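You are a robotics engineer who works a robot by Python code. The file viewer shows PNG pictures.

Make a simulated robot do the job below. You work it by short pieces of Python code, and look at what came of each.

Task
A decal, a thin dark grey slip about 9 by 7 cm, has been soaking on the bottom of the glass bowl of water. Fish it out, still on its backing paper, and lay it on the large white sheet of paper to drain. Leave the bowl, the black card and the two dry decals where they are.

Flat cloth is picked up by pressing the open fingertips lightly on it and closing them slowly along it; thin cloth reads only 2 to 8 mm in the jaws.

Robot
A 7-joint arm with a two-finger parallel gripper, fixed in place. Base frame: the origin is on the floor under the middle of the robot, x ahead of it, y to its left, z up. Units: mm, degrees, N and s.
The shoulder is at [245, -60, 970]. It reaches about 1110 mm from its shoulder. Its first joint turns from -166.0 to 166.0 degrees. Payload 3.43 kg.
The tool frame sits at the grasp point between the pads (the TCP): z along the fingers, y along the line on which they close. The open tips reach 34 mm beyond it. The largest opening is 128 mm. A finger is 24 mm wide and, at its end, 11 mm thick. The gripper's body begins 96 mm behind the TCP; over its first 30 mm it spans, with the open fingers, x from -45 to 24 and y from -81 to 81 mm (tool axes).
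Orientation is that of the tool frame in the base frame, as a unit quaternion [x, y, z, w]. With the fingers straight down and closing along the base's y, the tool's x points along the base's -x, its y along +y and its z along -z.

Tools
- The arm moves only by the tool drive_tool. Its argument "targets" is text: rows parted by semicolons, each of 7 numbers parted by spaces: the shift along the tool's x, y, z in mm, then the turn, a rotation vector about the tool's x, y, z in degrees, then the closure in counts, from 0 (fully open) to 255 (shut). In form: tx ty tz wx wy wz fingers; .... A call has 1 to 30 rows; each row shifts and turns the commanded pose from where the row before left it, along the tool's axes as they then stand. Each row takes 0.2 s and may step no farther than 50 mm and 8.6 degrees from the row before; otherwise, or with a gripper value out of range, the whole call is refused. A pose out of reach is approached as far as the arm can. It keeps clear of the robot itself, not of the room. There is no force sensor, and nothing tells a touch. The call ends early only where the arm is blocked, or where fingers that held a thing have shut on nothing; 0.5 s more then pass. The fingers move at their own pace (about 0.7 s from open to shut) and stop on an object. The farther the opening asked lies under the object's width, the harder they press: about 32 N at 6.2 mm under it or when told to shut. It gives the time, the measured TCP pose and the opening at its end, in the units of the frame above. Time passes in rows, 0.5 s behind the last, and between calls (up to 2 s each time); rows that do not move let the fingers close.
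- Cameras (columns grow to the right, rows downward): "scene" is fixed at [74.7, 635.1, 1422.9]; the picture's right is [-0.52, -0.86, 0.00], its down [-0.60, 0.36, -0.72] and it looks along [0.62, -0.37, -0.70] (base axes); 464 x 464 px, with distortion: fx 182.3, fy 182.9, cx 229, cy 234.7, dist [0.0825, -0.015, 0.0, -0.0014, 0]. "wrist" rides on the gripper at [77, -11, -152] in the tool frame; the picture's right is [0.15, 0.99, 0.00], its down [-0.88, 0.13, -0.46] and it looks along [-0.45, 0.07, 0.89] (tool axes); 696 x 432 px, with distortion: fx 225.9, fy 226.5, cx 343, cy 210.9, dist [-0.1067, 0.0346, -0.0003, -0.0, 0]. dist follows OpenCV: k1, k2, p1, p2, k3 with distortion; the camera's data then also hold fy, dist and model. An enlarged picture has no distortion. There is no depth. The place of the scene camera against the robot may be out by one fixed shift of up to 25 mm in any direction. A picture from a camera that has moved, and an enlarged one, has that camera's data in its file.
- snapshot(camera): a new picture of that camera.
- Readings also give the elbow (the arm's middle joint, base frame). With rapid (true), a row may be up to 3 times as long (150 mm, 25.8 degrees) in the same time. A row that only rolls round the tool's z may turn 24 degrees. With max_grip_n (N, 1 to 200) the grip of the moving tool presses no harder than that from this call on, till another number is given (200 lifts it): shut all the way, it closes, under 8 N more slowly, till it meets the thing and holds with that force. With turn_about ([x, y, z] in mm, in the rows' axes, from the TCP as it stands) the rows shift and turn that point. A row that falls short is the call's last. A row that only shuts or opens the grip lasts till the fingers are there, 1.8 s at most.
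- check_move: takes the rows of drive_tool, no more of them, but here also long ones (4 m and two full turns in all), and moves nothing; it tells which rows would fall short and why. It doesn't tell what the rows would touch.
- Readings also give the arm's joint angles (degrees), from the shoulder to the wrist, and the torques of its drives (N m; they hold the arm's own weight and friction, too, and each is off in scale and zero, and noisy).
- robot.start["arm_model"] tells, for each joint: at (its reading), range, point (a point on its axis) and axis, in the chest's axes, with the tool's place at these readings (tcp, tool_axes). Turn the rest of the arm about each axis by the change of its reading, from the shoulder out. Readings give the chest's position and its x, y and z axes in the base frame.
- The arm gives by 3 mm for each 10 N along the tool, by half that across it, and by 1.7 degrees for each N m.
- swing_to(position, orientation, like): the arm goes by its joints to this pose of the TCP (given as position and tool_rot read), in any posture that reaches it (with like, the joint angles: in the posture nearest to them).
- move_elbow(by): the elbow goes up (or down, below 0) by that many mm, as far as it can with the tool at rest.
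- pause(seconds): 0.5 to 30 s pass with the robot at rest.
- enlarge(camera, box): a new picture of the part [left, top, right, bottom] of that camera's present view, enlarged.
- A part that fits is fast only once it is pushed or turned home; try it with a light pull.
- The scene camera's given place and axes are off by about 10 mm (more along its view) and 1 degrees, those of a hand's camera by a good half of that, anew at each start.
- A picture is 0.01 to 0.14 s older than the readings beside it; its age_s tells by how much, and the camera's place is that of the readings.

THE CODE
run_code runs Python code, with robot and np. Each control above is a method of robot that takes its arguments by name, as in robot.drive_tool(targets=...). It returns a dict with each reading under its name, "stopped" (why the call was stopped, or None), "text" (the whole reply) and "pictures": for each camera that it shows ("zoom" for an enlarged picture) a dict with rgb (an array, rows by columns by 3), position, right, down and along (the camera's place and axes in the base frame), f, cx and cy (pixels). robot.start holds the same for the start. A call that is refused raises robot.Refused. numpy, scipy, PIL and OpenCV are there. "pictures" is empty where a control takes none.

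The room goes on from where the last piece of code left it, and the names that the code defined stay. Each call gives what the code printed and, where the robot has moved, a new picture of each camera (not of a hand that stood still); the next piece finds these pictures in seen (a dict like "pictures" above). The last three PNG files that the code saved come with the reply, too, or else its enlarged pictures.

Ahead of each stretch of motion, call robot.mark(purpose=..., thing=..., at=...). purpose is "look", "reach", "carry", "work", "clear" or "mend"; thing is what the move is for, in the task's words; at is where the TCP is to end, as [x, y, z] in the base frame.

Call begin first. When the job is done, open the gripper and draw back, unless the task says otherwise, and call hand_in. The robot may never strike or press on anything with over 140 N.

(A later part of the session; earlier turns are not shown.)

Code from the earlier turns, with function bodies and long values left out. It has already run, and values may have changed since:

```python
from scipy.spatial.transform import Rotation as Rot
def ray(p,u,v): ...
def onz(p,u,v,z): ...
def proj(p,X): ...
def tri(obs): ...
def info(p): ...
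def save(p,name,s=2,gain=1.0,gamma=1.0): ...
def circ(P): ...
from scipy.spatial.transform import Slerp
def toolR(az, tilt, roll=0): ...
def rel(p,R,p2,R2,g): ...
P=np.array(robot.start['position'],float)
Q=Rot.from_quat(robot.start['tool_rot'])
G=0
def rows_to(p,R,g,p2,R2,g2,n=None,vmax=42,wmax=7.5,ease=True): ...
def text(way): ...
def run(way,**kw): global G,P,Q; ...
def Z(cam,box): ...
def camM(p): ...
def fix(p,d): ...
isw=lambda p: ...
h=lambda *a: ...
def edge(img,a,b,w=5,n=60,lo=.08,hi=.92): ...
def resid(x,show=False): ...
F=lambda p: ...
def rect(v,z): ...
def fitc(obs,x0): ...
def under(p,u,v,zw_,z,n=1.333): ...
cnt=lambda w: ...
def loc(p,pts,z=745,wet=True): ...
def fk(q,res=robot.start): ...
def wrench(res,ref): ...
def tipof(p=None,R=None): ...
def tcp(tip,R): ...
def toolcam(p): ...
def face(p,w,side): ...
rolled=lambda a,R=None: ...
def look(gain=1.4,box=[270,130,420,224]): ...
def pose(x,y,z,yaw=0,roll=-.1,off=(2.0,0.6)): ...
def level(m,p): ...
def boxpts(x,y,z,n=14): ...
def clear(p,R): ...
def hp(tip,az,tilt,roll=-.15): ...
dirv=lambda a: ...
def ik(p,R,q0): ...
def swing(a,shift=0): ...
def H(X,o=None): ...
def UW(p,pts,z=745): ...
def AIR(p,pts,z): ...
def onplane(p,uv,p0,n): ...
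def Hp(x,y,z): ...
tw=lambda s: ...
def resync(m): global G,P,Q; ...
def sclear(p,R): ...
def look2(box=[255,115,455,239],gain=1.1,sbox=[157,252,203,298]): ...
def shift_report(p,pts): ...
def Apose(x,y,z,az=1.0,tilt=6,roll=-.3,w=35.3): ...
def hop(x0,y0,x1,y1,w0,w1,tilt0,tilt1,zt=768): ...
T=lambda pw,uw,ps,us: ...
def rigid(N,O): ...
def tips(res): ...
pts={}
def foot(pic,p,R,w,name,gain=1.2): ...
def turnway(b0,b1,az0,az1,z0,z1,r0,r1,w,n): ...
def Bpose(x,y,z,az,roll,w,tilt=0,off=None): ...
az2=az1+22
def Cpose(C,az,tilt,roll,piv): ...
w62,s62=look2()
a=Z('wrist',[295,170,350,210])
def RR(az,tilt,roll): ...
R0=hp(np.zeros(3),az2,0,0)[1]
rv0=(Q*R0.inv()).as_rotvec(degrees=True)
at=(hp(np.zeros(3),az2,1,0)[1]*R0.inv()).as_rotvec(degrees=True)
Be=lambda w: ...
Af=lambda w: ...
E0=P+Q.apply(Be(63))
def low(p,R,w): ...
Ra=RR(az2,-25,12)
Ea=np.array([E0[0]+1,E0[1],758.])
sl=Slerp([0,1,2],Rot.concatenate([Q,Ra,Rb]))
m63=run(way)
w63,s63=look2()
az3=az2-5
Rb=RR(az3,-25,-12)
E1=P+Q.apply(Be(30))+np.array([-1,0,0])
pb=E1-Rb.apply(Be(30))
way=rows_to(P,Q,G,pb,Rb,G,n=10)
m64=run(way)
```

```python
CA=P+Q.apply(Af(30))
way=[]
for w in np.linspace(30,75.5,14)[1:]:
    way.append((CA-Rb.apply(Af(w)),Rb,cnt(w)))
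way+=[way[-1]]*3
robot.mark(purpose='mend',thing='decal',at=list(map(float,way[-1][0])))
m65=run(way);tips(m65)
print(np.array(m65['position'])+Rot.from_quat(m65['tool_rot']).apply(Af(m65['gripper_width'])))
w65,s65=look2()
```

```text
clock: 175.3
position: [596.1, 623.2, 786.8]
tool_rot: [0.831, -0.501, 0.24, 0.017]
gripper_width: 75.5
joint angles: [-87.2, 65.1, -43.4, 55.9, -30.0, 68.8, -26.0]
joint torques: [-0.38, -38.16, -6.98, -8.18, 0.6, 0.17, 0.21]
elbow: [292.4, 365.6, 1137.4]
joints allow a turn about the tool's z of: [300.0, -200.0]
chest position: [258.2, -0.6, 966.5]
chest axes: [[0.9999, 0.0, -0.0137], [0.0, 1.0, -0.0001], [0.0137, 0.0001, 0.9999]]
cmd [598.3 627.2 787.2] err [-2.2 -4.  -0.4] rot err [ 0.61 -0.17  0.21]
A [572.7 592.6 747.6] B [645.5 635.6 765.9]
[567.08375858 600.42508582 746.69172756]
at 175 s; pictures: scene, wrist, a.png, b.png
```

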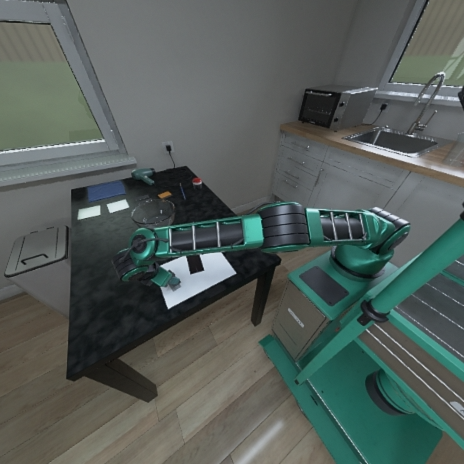

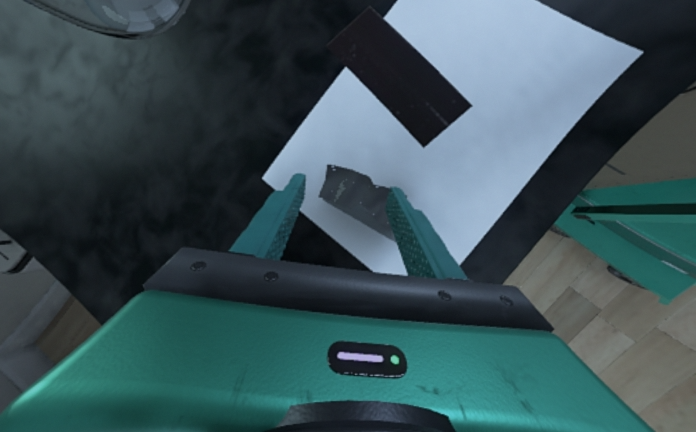

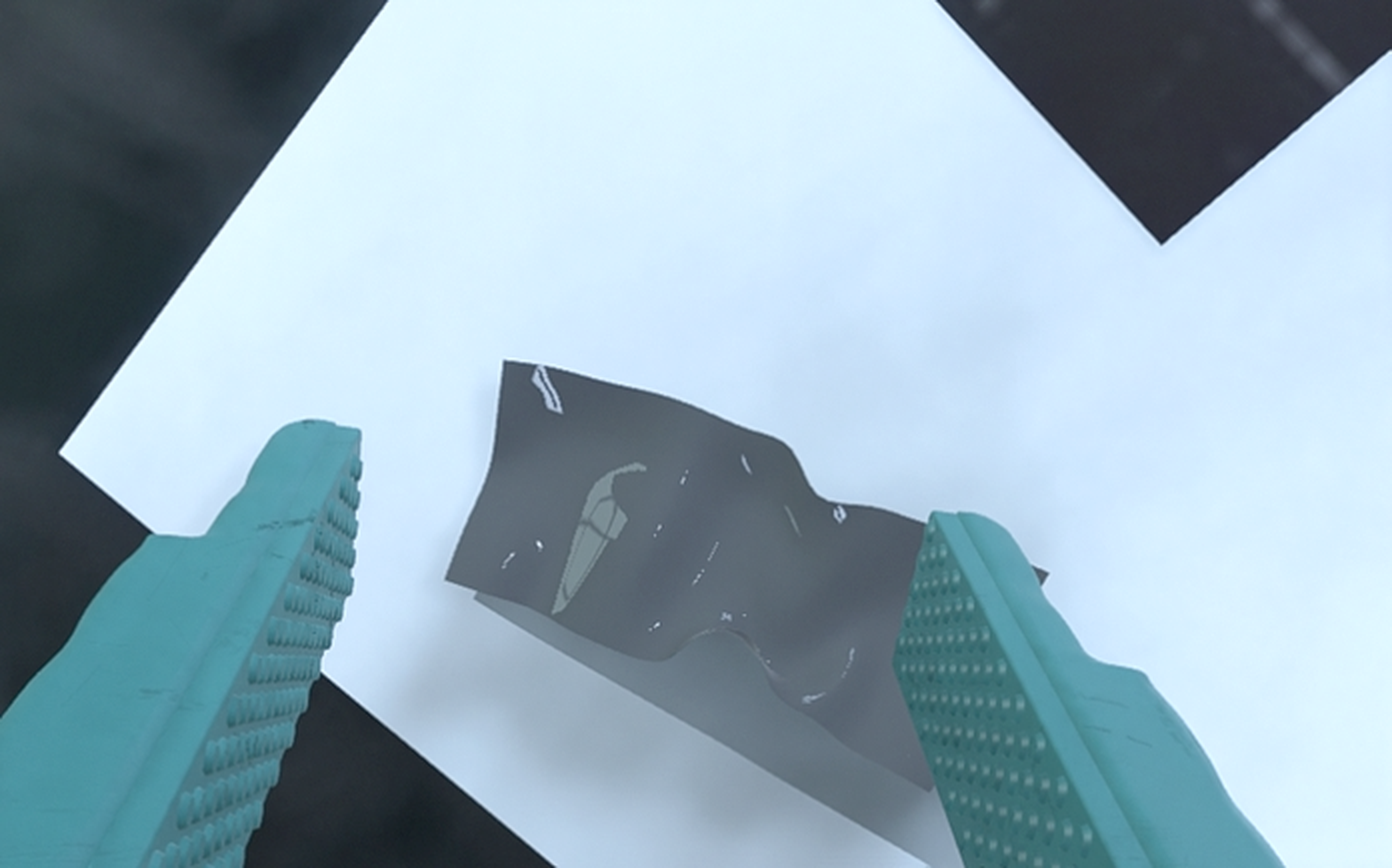

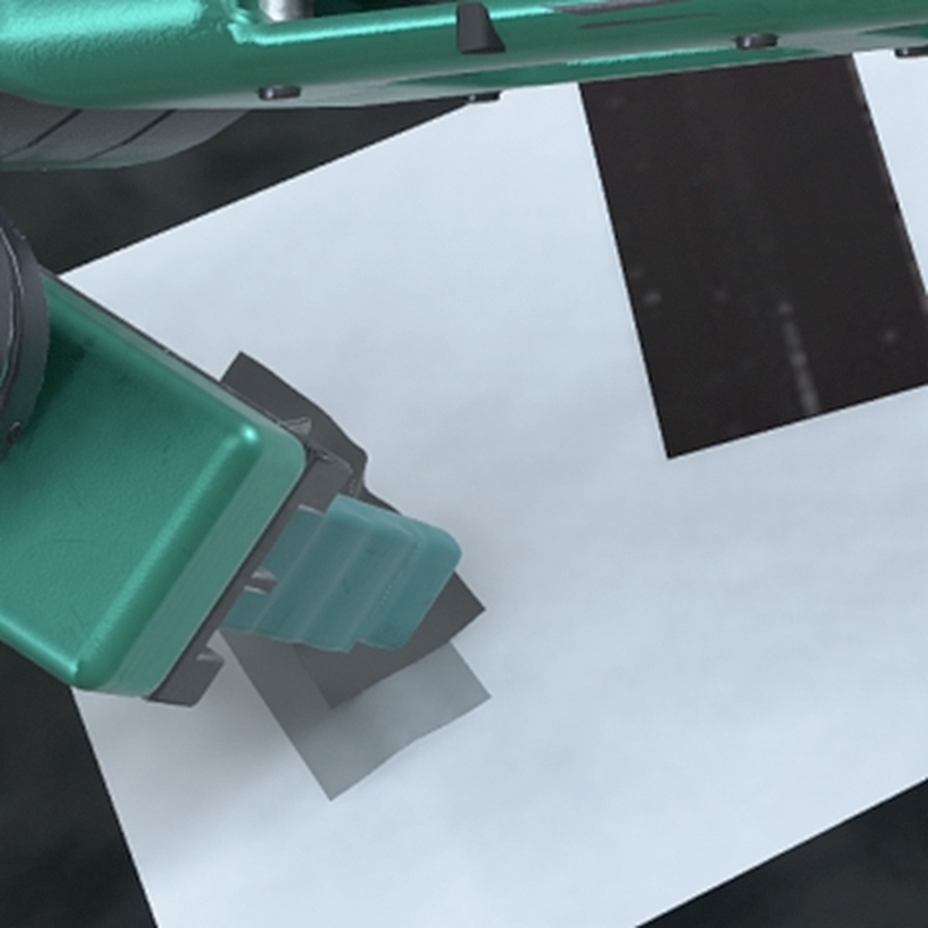

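```python
w66,s66=look2()
for n_,uw,us in [('NL',(1050,573),(486,609)),('FL',(503,360),(240,351)),('NR',(928,792),(329,708))]:
    X,e=T(w65,uw,s65,us); pts[n_]=X; print(n_,X.round(1),np.round(e,1))
print(AIR(s65,[(492,697),(332,801)],741).round(1),AIR(w65,[(474,598)],740).round(1),AIR(w65,[(444,579)],752).round(1))
print(T(w65,(1161,244),s65,(667,460)))
```

```text
NL [563.2 582.6 742.3] [0.6 0.6]
FL [640.2 605.9 755.8] [0.6 0.6]
NR [557.4 617.1 742.8] [0.7 0.7]
[[544.2 589.1 741. ]
 [538.7 624.  741. ]] [[626.7 635.4 740. ]] [[629.1 634.6 752. ]]
(array([579.41218985, 537.02753537, 739.92157406]), [np.float64(0.5237193075610012), np.float64(0.5237193075609363)])
at 175 s; pictures: a.png, b.png
```

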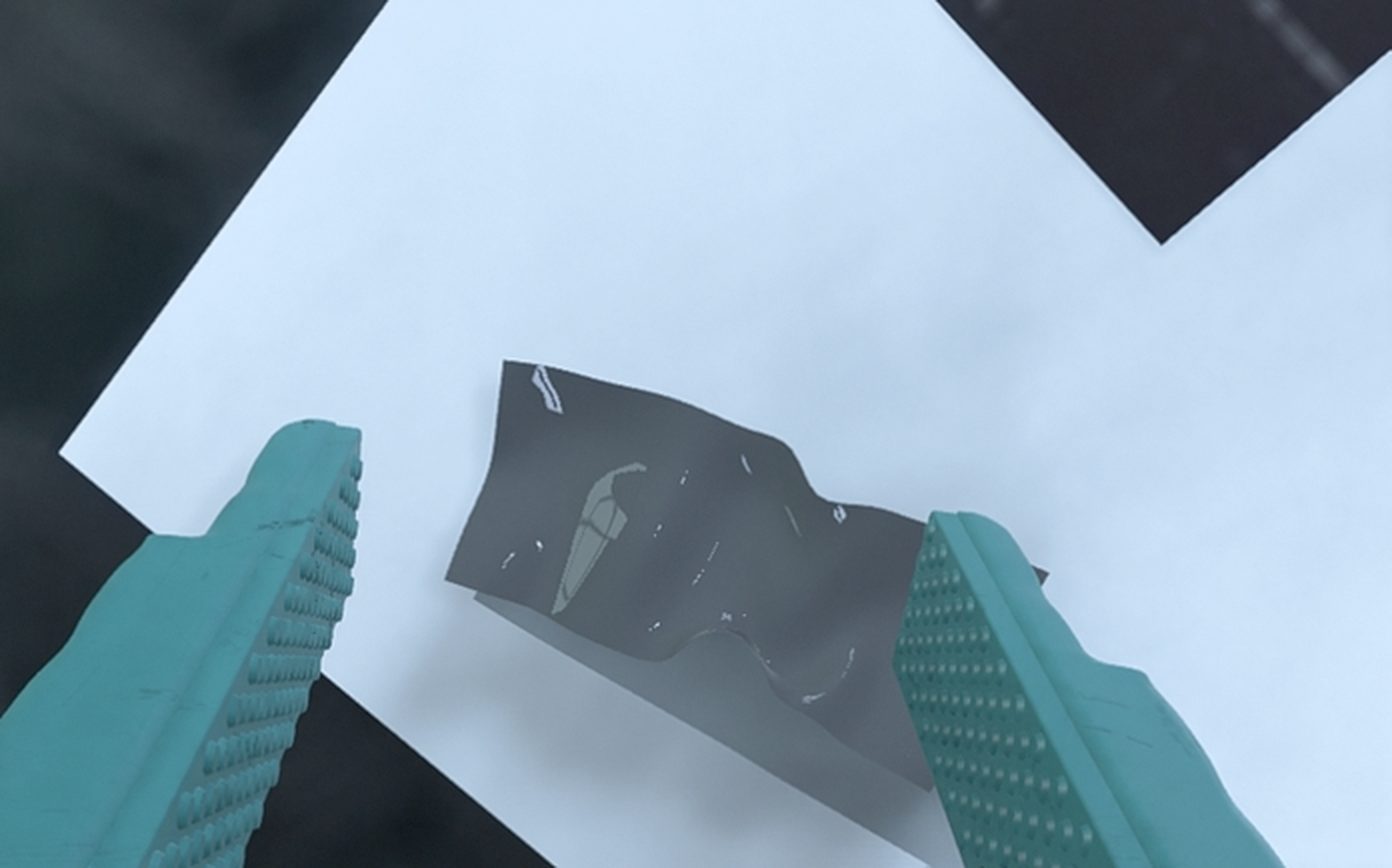

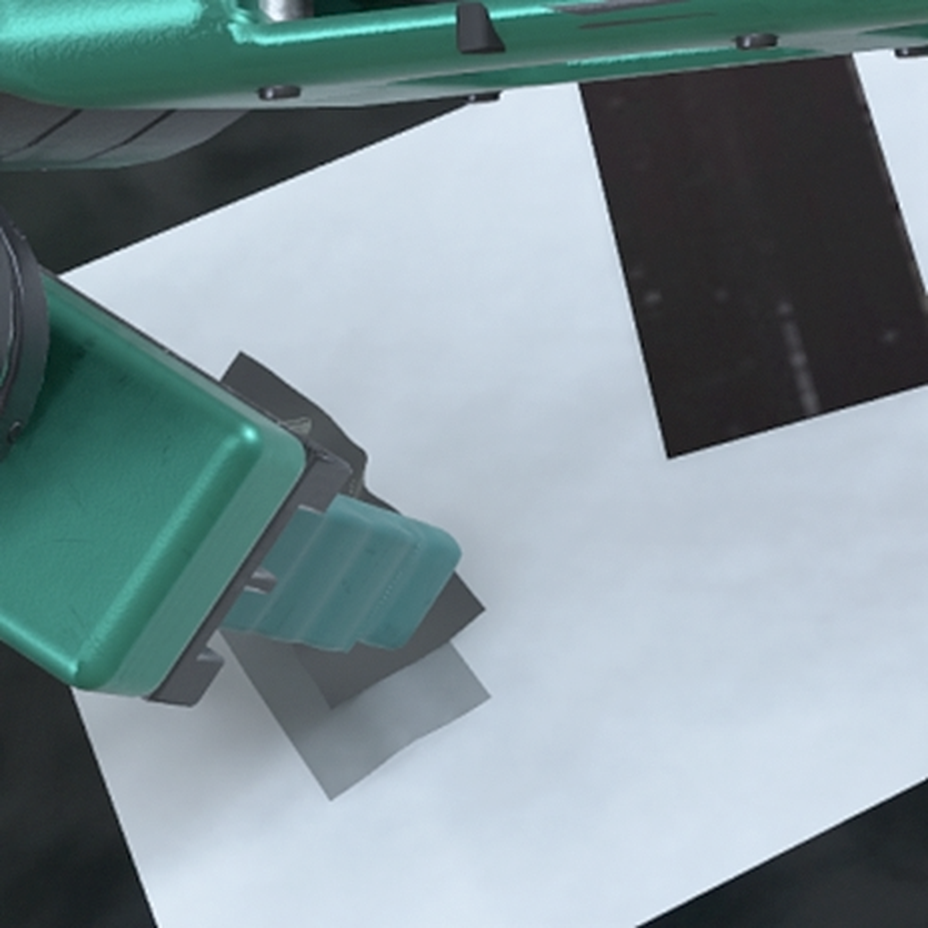

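```python
p1=P+np.array([0,0,4.]);p2=p1+np.array([-15.5,7.5,0])
way=rows_to(P,Q,G,p1,Q,G,n=3)+rows_to(p1,Q,G,p2,Q,G,n=9)
robot.mark(purpose='mend',thing='decal',at=list(map(float,way[-1][0])))
m67=run(way);tips(m67)
cor=lambda m:print('corner',(np.array(m['position'])+Rot.from_quat(m['tool_rot']).apply(Af(m['gripper_width']))-[0,0,3.5]).round(1))
cor(m67)
w67,s67=look2()
```

```text
clock: 177.9
position: [580.7, 631.0, 789.0]
tool_rot: [0.831, -0.501, 0.24, 0.017]
gripper_width: 75.5
joint angles: [-87.9, 65.0, -42.4, 55.1, -29.4, 70.1, -25.2]
joint torques: [-0.37, -38.84, -6.8, -8.81, 0.71, 0.21, 0.18]
elbow: [292.0, 364.7, 1134.7]
joints allow a turn about the tool's z of: [290.0, -200.0]
chest position: [258.2, -0.5, 966.5]
chest axes: [[0.9999, 0.0, -0.0137], [0.0, 1.0, -0.0001], [0.0137, 0.0001, 0.9999]]
cmd [582.8 634.7 791.2] err [-2.1 -3.7 -2.2] rot err [ 0.61 -0.17  0.21]
A [557.3 600.4 749.8] B [630.1 643.4 768.1]
corner [551.7 608.2 745.4]
at 178 s; pictures: scene, wrist, a.png, b.png
```

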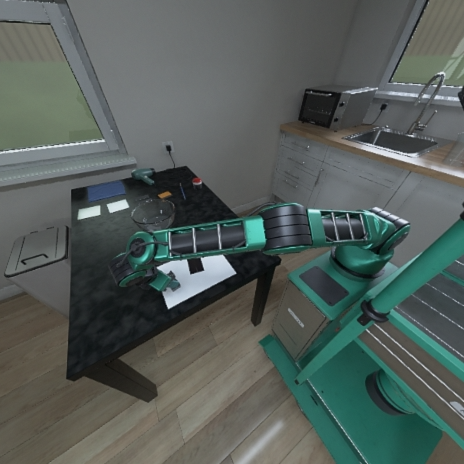

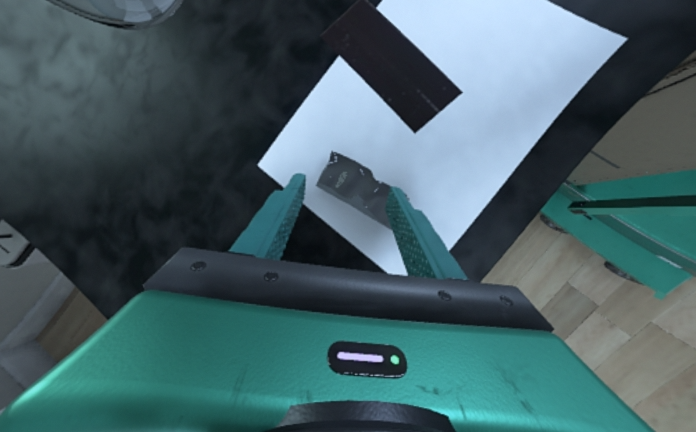

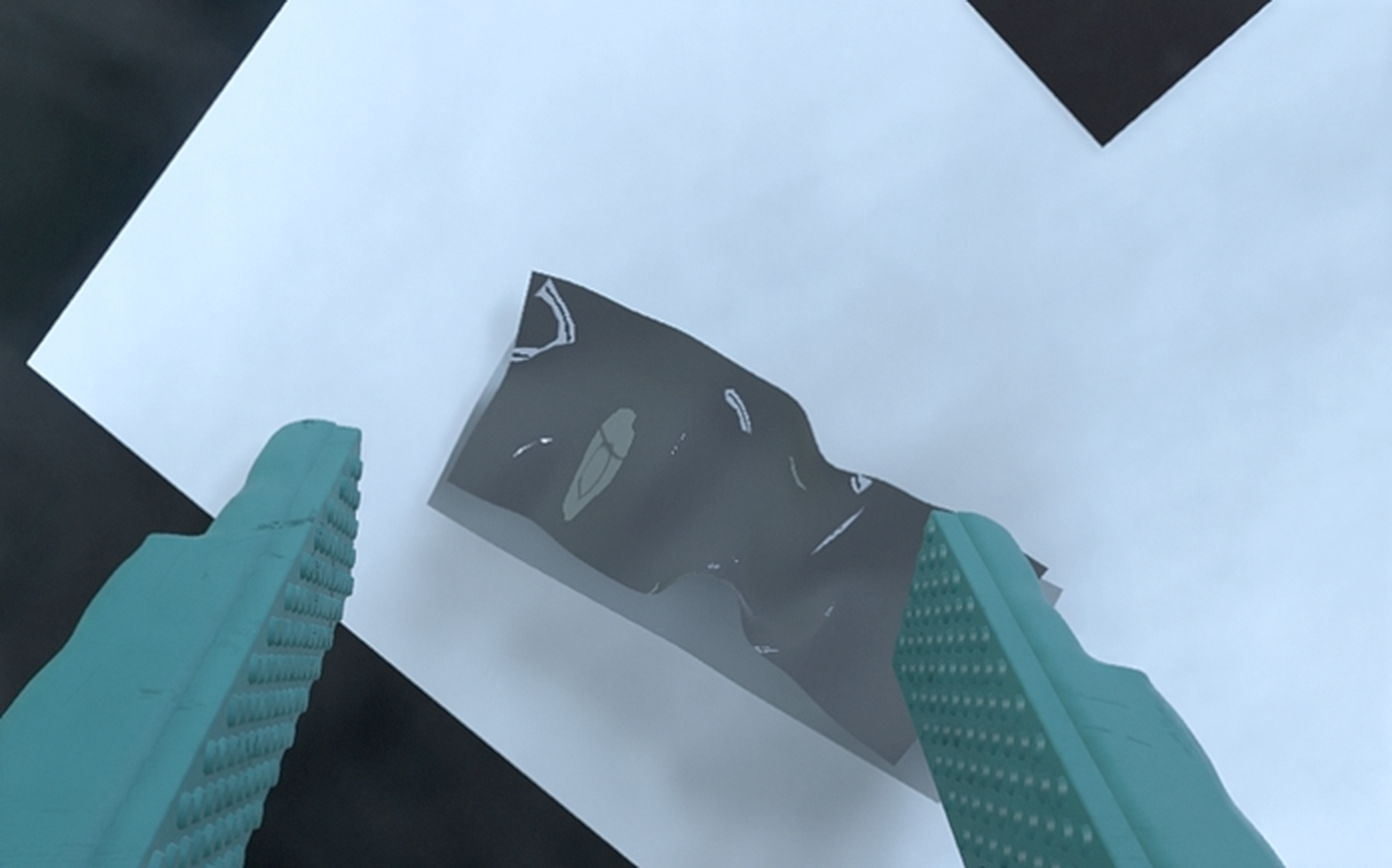

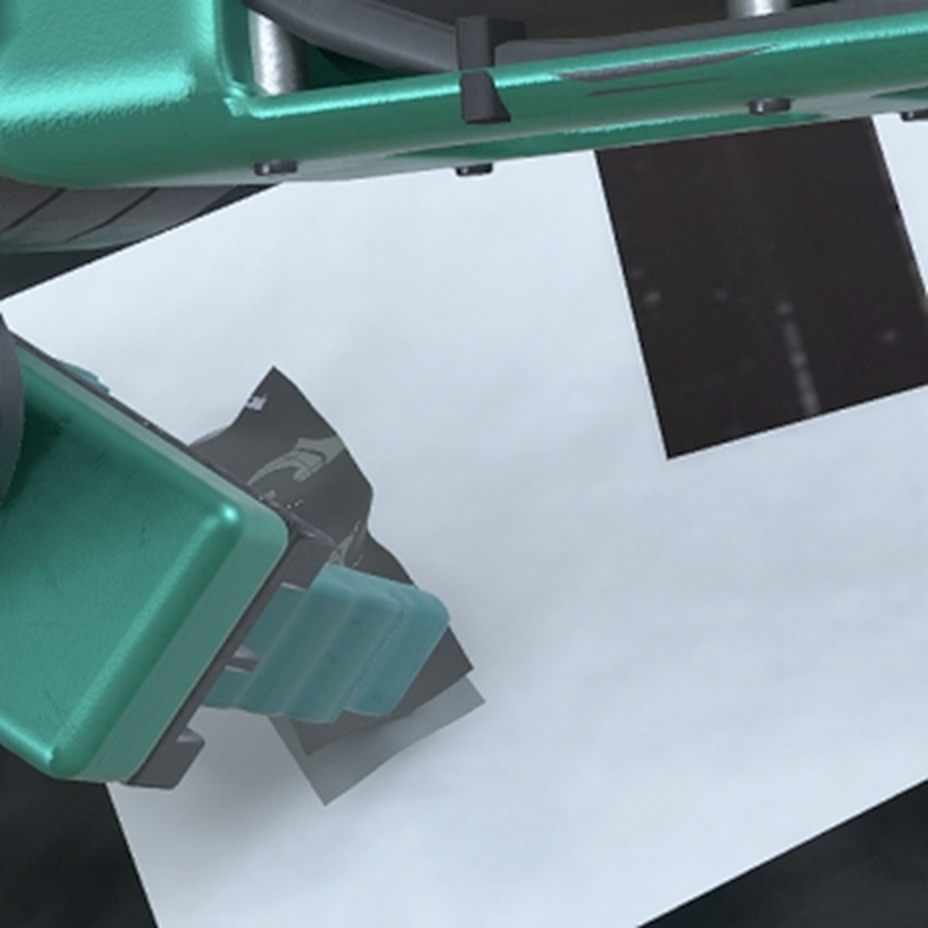

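```python
for n_,uw,us in [('NL',(1048,569),(474,668)),('FL',(533,270),(274,366)),('NR',(892,766),(308,754)),('bNL',(1062,588),(485,702))]:
    X,e=T(w67,uw,s67,us); pts[n_]=X; print(n_,X.round(1),np.round(e,1))
print(AIR(s67,[(485,702),(326,806)],741).round(1),AIR(w67,[(427,503)],740).round(1),AIR(w67,[(447,480)],750).round(1))
p2=P+np.array([0,0,15.])
way=rows_to(P,Q,G,p2,Q,G,n=6)+[(p2,Q,G)]*4
robot.mark(purpose='clear',thing='decal',at=list(map(float,p2)))
m68=run(way);cor(m68)
w68,s68=look2()
```

```text
NL [548.2 589.3 747.3] [0.9 0.9]
FL [627.8 600.7 762.2] [1.1 1.1]
NR [548.  623.9 745.5] [0.8 0.8]
bNL [544.6 589.6 740.2] [1.1 1.1]
[[543.9 590.7 741. ]
 [538.3 625.4 741. ]] [[626.8 635.4 740. ]] [[623.5 630.1 750. ]]
clock: 180.0
position: [581.4, 630.7, 805.7]
tool_rot: [0.831, -0.501, 0.24, 0.017]
gripper_width: 75.5
joint angles: [-87.7, 64.0, -42.2, 54.6, -29.6, 71.5, -25.4]
joint torques: [-0.24, -38.15, -6.75, -9.13, 0.62, 0.31, 0.18]
elbow: [288.9, 361.8, 1140.8]
joints allow a turn about the tool's z of: [290.0, -200.0]
chest position: [258.2, -0.6, 966.5]
chest axes: [[0.9999, 0.0, -0.0137], [0.0, 1.0, -0.0001], [0.0137, 0.0001, 0.9999]]
cmd [582.8 634.7 806.2] err [-1.4 -4.  -0.5] rot err [ 0.61 -0.17  0.21]
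corner [552.4 607.9 762.1]
at 180 s; pictures: scene, wrist, a.png, b.png
```

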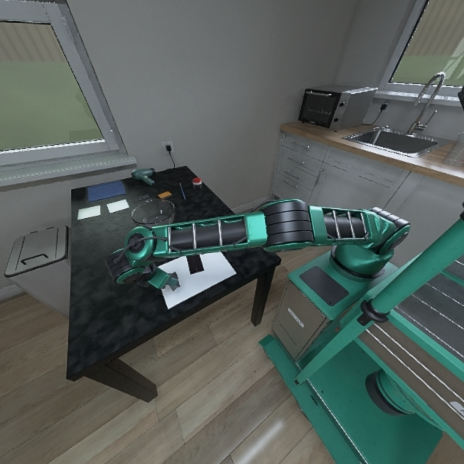

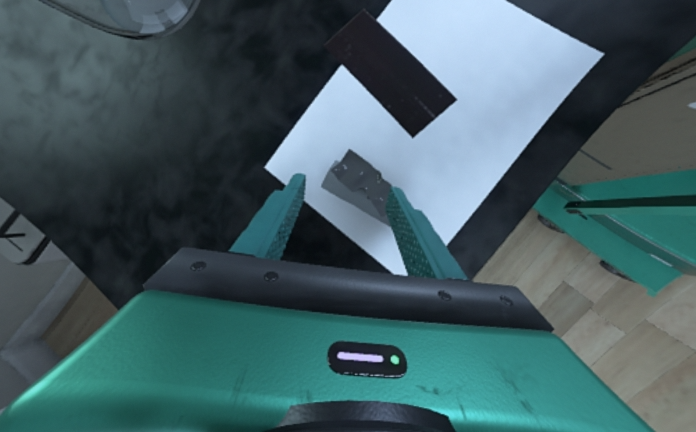

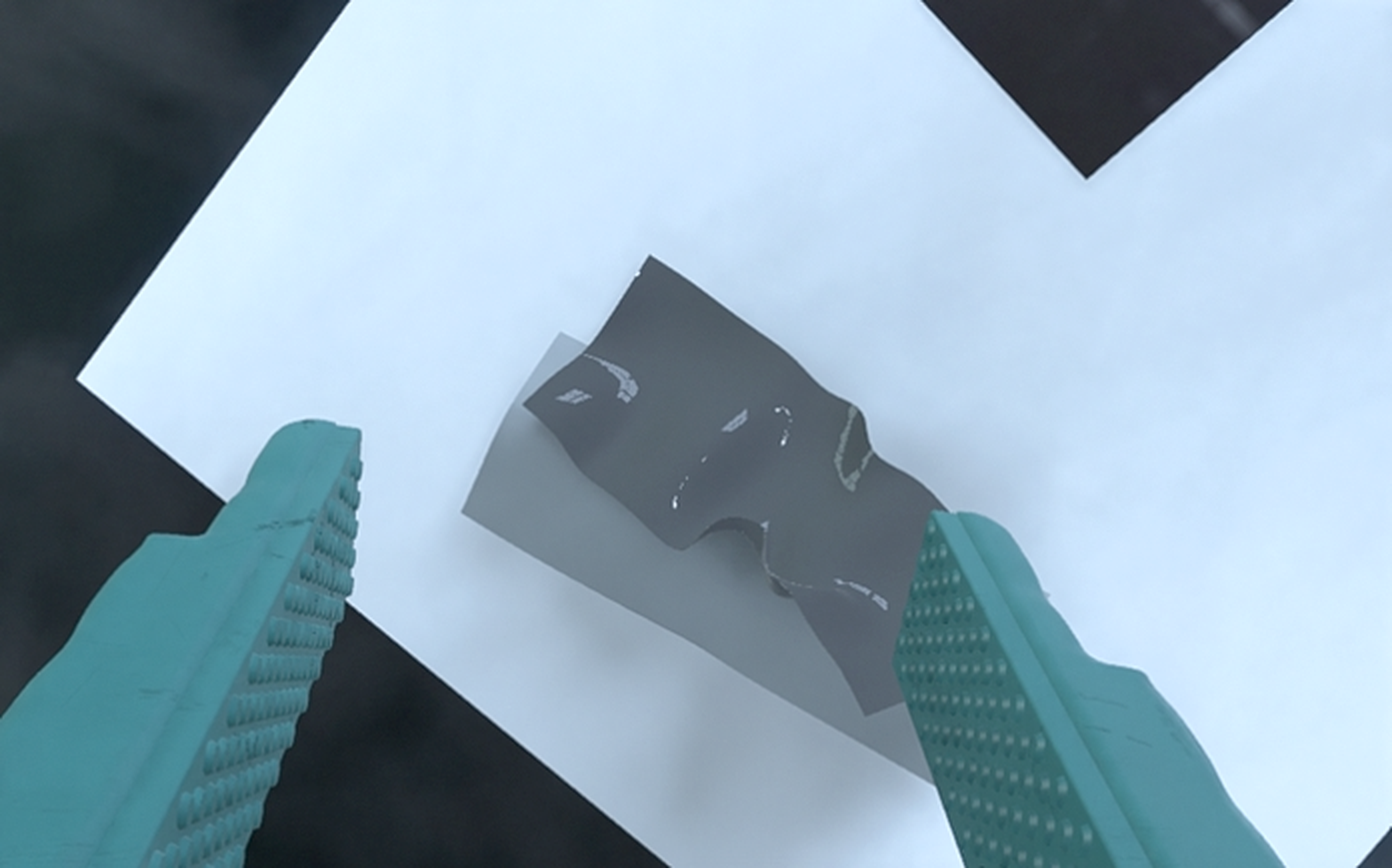

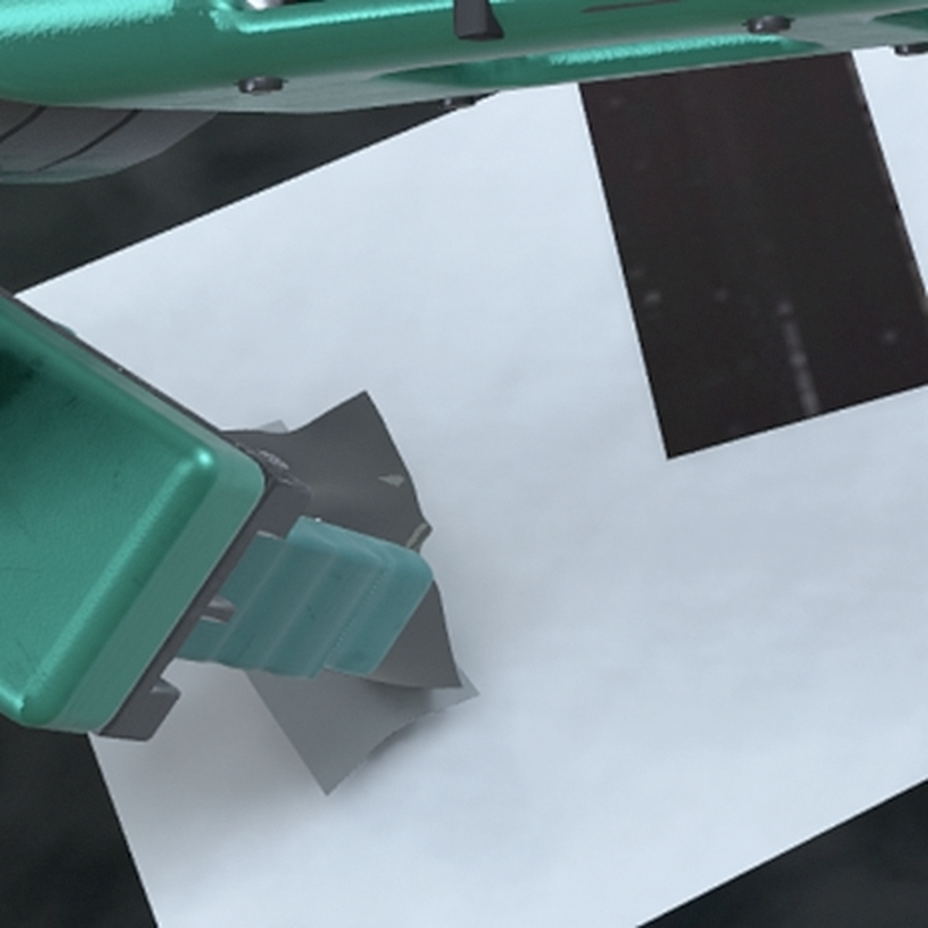

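```python
for n_,uw,us in [('FL',(650,255),(366,390)),('NR',(865,716),(325,668)),('bump',(856,405),(431,528)),('bFL',(560,332),(281,420))]:
    X,e=T(w68,uw,s68,us); pts[n_]=X; print(n_,X.round(1),np.round(e,1))
print(AIR(s68,[(480,695),(329,797)],740).round(1),AIR(w68,[(461,513)],740).round(1),AIR(w68,[(523,405)],750).round(1),AIR(s68,[(462,686)],745).round(1))
w69,s69=look2(box=[325,160,425,240],sbox=[166,274,188,296])
```

```text
FL [623.6 585.8 747.4] [0.7 0.7]
NR [554.5 618.2 760.4] [2.3 2.3]
bump [584.2 585.5 746.8] [0.9 0.9]
bFL [629.  603.4 743. ] [0.9 0.9]
[[546.5 590.9 740. ]
 [540.5 624.2 740. ]] [[625.  635.1 740. ]] [[624.8 615.3 750. ]] [[547.  593.6 745. ]]
at 180 s; pictures: a.png, b.png
```

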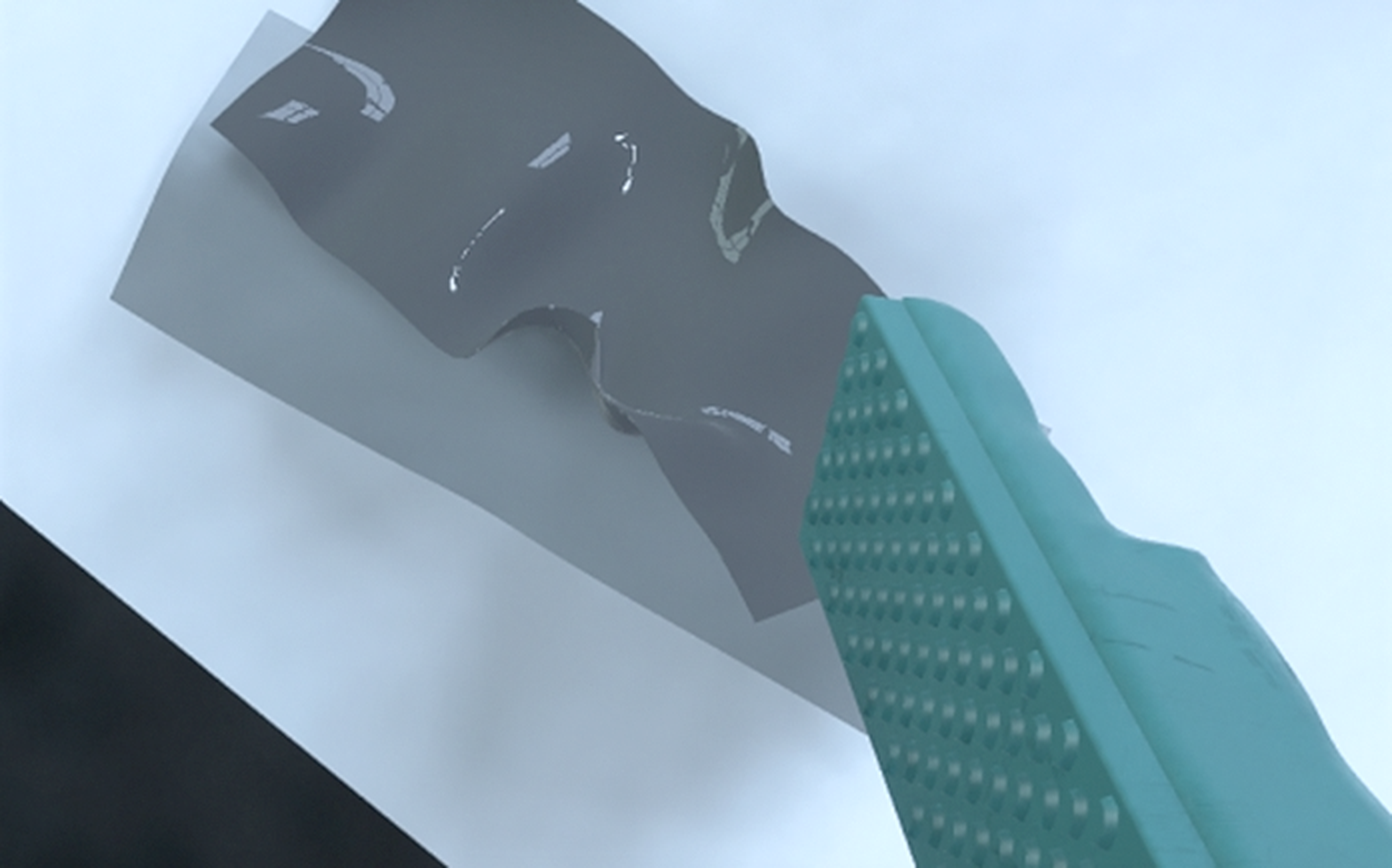

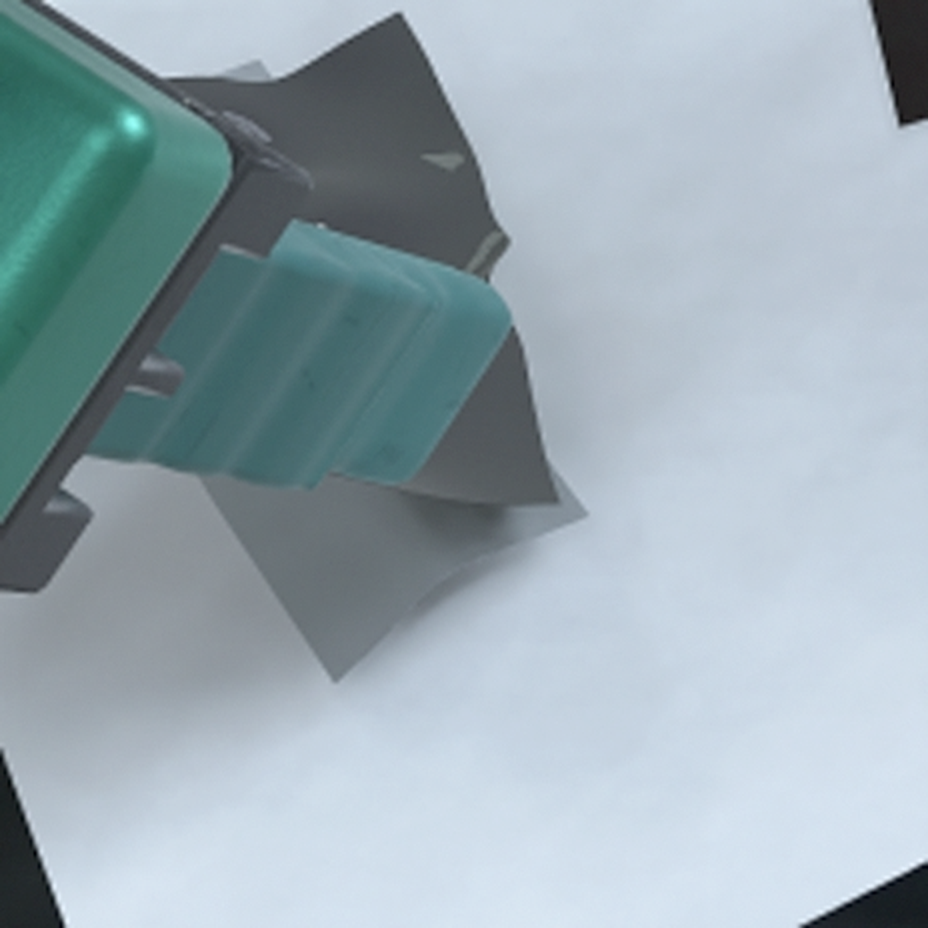

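```python
Bf=lambda w:np.array([-9,-(w/2+6.5),30.5])
corB=lambda m:print('B corner',(np.array(m['position'])+Rot.from_quat(m['tool_rot']).apply(Bf(m['gripper_width']))-[0,0,3.5]).round(1))
OFF4=np.array([2.5,4,1.5+3.5])
Rc=RR(130,-25,12)
Cp=lambda x,y,z:np.array([x,y,z])+OFF4-Rc.apply(Bf(75.5))
p1=P+np.array([0,0,16.]);p2=Cp(607,602,770)
way=rows_to(P,Q,G,p1,Q,G,n=4,ease=False)+rows_to(p1,Q,G,p2,Rc,G,n=9)
print([low(p,R,75.5) for p,R,g in way])
print(robot.check_move(targets=text(way+[(Cp(607,602,744),Rc,G),(Cp(605,618,747),Rc,G),(Cp(605,618,790),Rc,G)]))['text'])
robot.mark(purpose='mend',thing='decal',at=list(map(float,p2)))
m70=run(way);corB(m70)
w70,s70=look2()
```

```text
[[np.float64(767.0), np.float64(783.7)], [np.float64(771.0), np.float64(787.7)], [np.float64(775.0), np.float64(791.7)], [np.float64(779.0), np.float64(795.7)], [np.float64(779.3), np.float64(794.8)], [np.float64(780.0), np.float64(792.5)], [np.float64(781.2), np.float64(789.3)], [np.float64(782.7), np.float64(785.5)], [np.float64(784.2), np.float64(781.5)], [np.float64(785.7), np.float64(777.6)], [np.float64(786.9), np.float64(774.4)], [np.float64(787.9), np.float64(772.3)], [np.float64(788.2), np.float64(771.5)]]
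every row is in reach
clock: 183.3
position: [575.3, 583.1, 813.5]
tool_rot: [0.881, -0.41, 0.155, 0.179]
gripper_width: 75.5
joint angles: [-73.7, 63.4, -21.2, 46.8, -34.7, 91.4, -34.6]
joint torques: [-0.44, -38.75, -2.19, -9.86, -0.02, 0.36, 0.22]
elbow: [381.9, 343.6, 1136.6]
joints allow a turn about the tool's z of: [300.0, -170.0]
chest position: [258.3, -0.6, 966.5]
chest axes: [[0.9999, 0.0, -0.0137], [0.0, 1.0, 0.0], [0.0137, 0.0, 0.9999]]
cmd [577.1 587.4 814.7] err [-1.8 -4.3 -1.2] rot err [ 0.8  -0.    0.09]
B corner [608.  602.2 770.8]
at 183 s; pictures: scene, wrist, a.png, b.png
```

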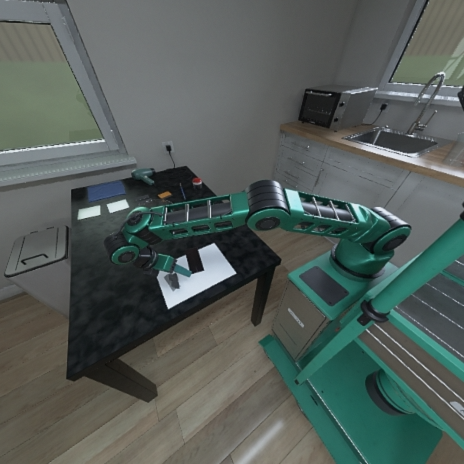

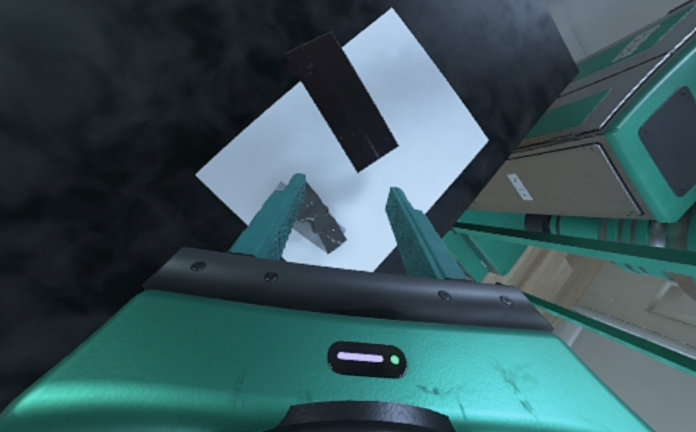

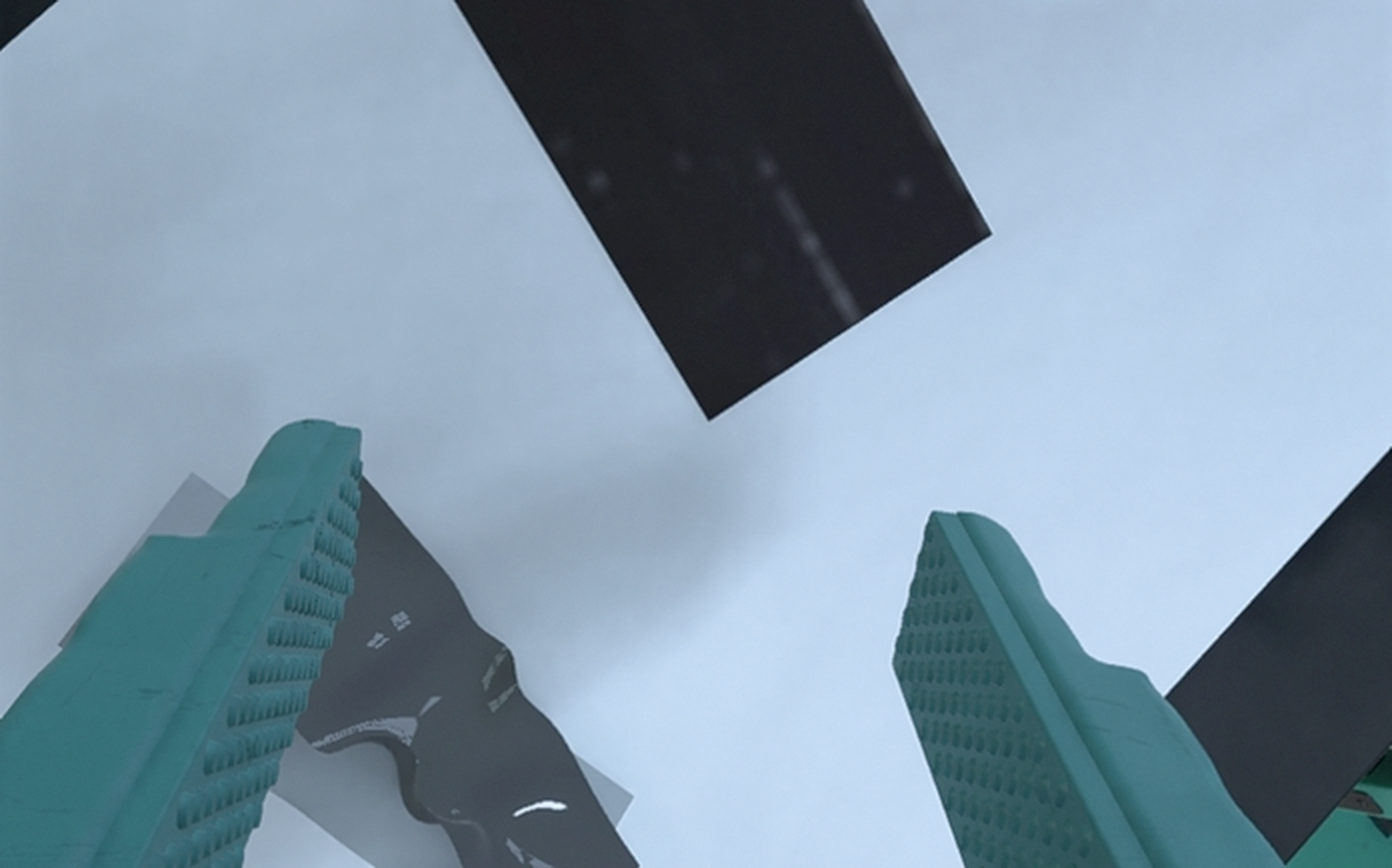

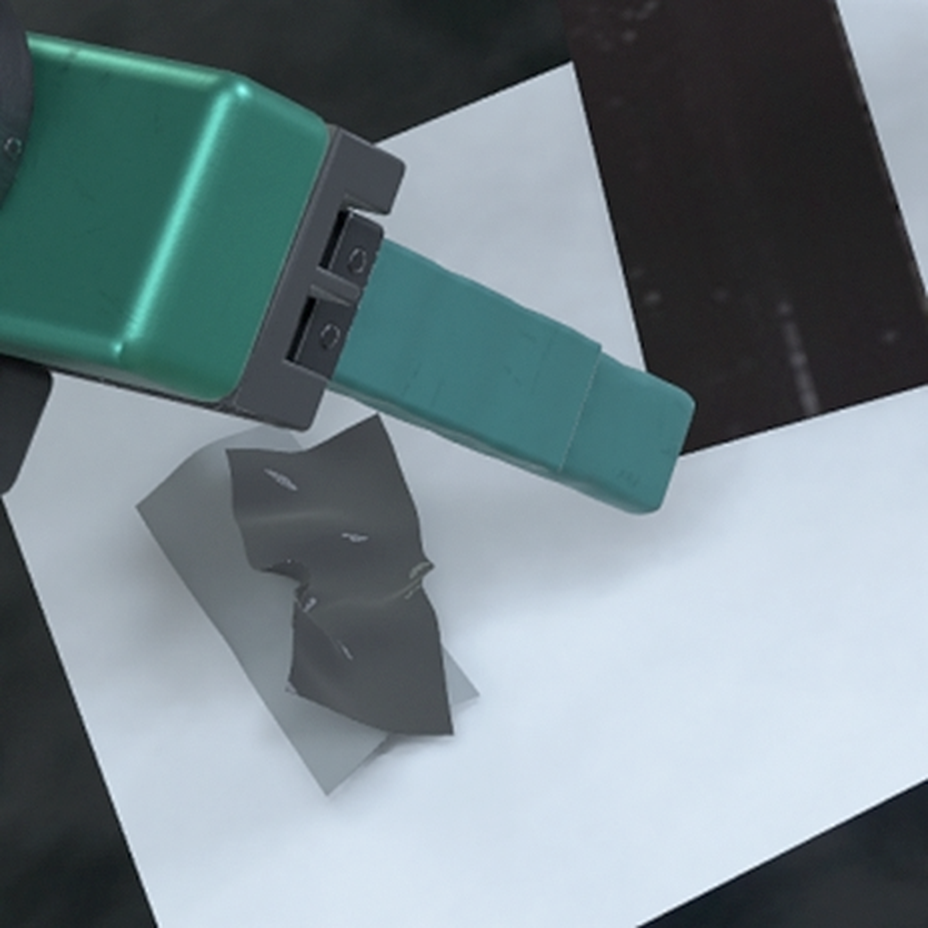

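```python
w71,s71=look2(box=[250,170,390,257],sbox=[163,273,183,293])
```

```text
at 183 s; pictures: a.png, b.png
```

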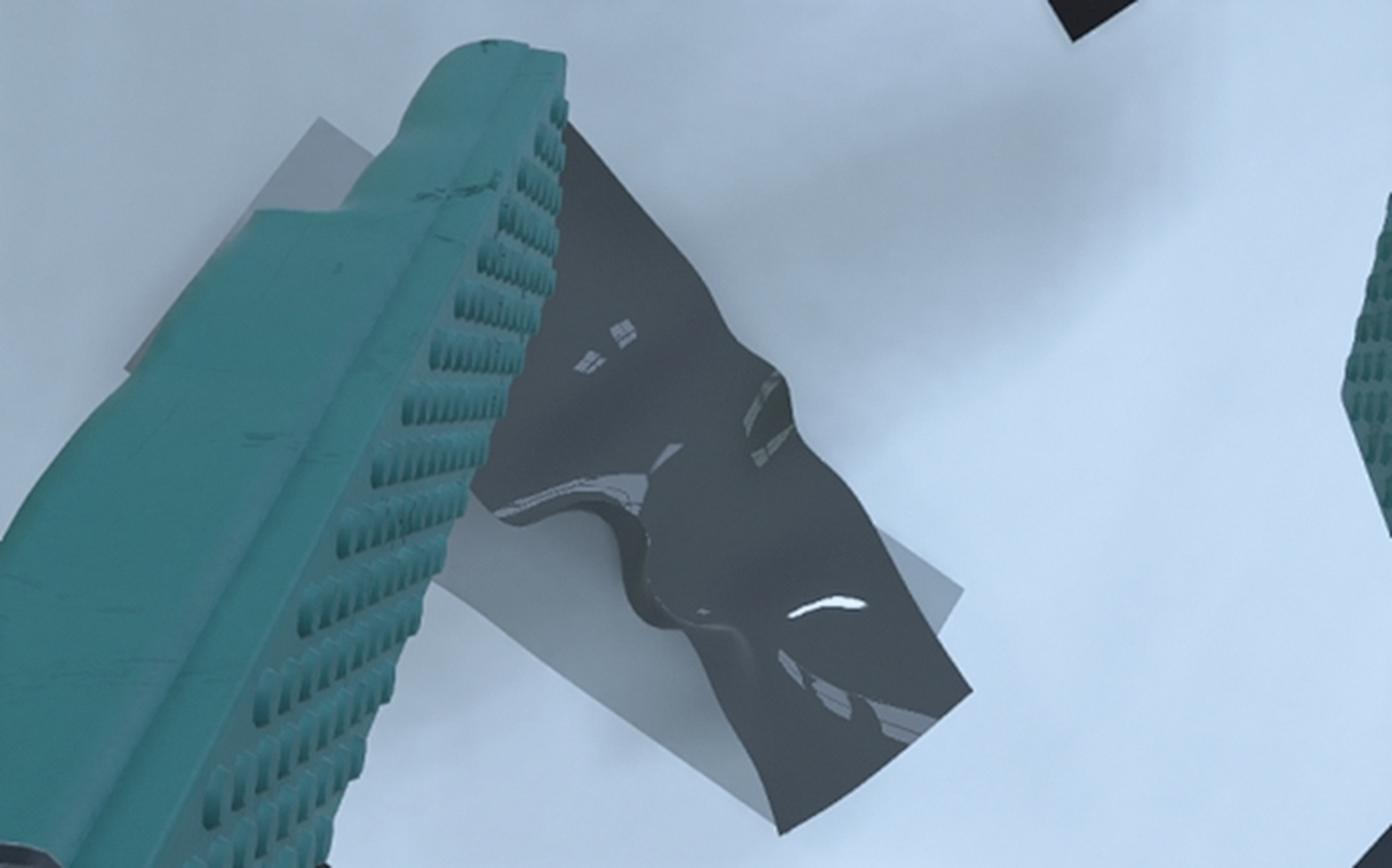

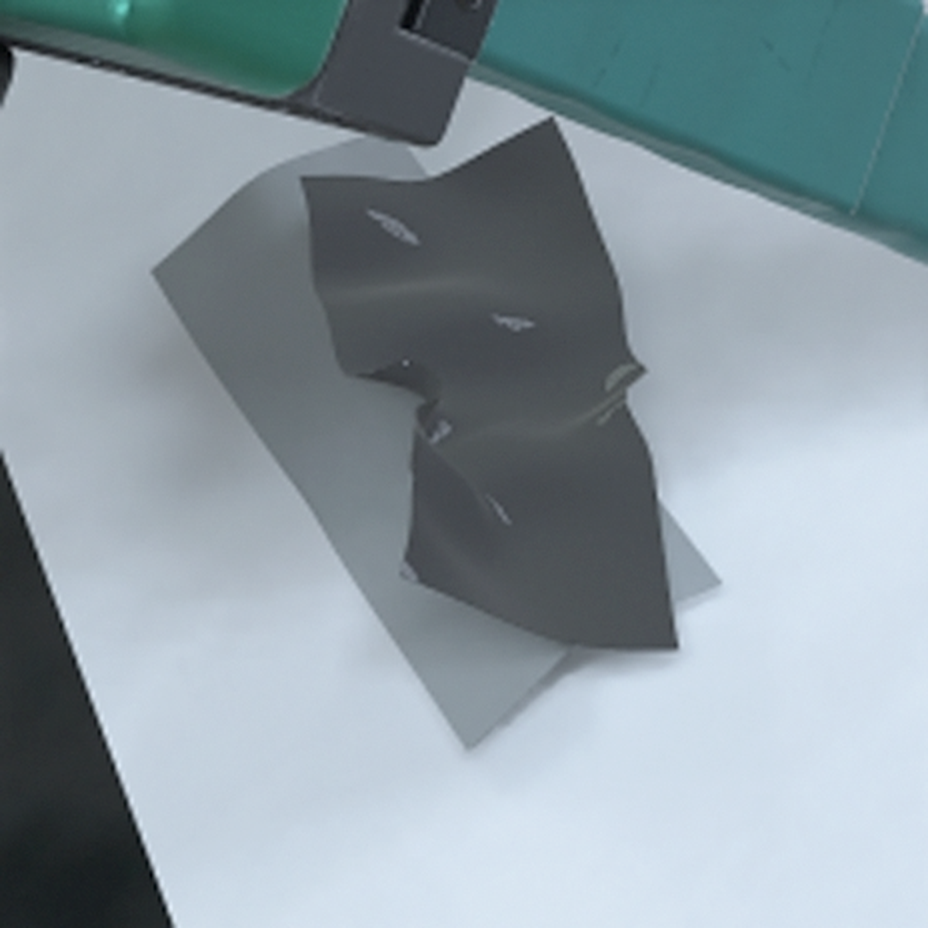

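```python
for n_,uw,us in [('NL',(974,690),(679,649)),('NR',(779,836),(401,574)),('bump',(783,378),(647,369)),('left dip',(797,432),(628,408)),('fold far',(512,526),(345,373)),('bNL',(964,590),(722,583)),('bFR',(124,369),(151,270))]:
    X,e=T(w71,uw,s71,us); pts[n_]=X; print(n_,X.round(1),np.round(e,1))
print('b',AIR(s71,[(722,583),(469,750),(151,270)],740).round(1),AIR(w71,[(319,117)],740).round(1))
for z in (742,746,750,754): print(z,AIR(s71,[(554,117),(432,178),(300,177),(450,275)],z)[:,:2].round(1).tolist())
print('ridge far',AIR(s71,[(265,172)],746).round(1))
```

```text
NL [536.  598.  747.5] [0.7 0.7]
NR [547.5 623.1 769.4] [0.7 0.7]
bump [575.8 588.2 746. ] [0.5 0.5]
left dip [570.7 591.8 747.4] [0.9 0.9]
fold far [586.6 620.  756.5] [0.9 0.9]
bNL [543.9 590.5 744.3] [0.6 0.6]
bFR [624.9 636.2 741.5] [0.9 0.9]
b [[546.7 590.9 740. ]
 [541.1 624.4 740. ]
 [626.3 637.1 740. ]] [[629.7 602.7 740. ]]
742 [[620.5, 585.9], [619.6, 602.3], [628.5, 616.7], [604.4, 605.1]]
746 [[617.4, 586.1], [616.5, 602.5], [625.4, 616.7], [601.4, 605.2]]
750 [[614.3, 586.4], [613.4, 602.6], [622.2, 616.8], [598.4, 605.3]]
754 [[611.2, 586.6], [610.3, 602.7], [619.1, 616.8], [595.4, 605.4]]
ridge far [[628.4 620.3 746. ]]
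at 183 s; pictures: none, as the robot has not moved
```

```python
Rc=RR(130,-31,14)
OFF4=np.array([1.8,4.2,1.2+3.5])
Cp=lambda x,y,z:np.array([x,y,z])+OFF4-Rc.apply(Bf(75.5))
p1=Cp(603,604,756);p2=Cp(603,604,743.5);p3=Cp(609,620,746)
way=rows_to(P,Q,G,p1,Rc,G,n=5)+rows_to(p1,Rc,G,p2,Rc,G,n=5)+[(p2,Rc,G)]+rows_to(p2,Rc,G,p3,Rc,G,n=10)
print(robot.check_move(targets=text(way+[(Cp(609,620,790),Rc,G)]))['text'])
robot.mark(purpose='mend',thing='decal',at=list(map(float,p3)))
m72=run(way);corB(m72)
w72,s72=look2(box=[250,150,390,237],sbox=[160,268,186,294])
```

```text
every row is in reach
clock: 187.9
position: [574.6, 604.9, 789.0]
tool_rot: [0.867, -0.406, 0.191, 0.219]
gripper_width: 75.5
joint angles: [-72.2, 74.5, -16.7, 27.9, -25.4, 105.4, -39.7]
joint torques: [-0.51, -42.0, -2.04, -10.26, 0.09, 0.53, 0.28]
elbow: [392.7, 362.3, 1054.2]
joints allow a turn about the tool's z of: [80.0, -140.0]
chest position: [258.3, -0.5, 966.5]
chest axes: [[0.9999, 0.0, -0.0137], [0.0, 1.0, -0.0001], [0.0137, 0.0001, 0.9999]]
cmd [576.8 609.6 790.8] err [-2.2 -4.7 -1.8] rot err [ 0.26 -0.15  0.24]
B corner [608.7 619.6 745.6]
at 188 s; pictures: scene, wrist, a.png, b.png
```

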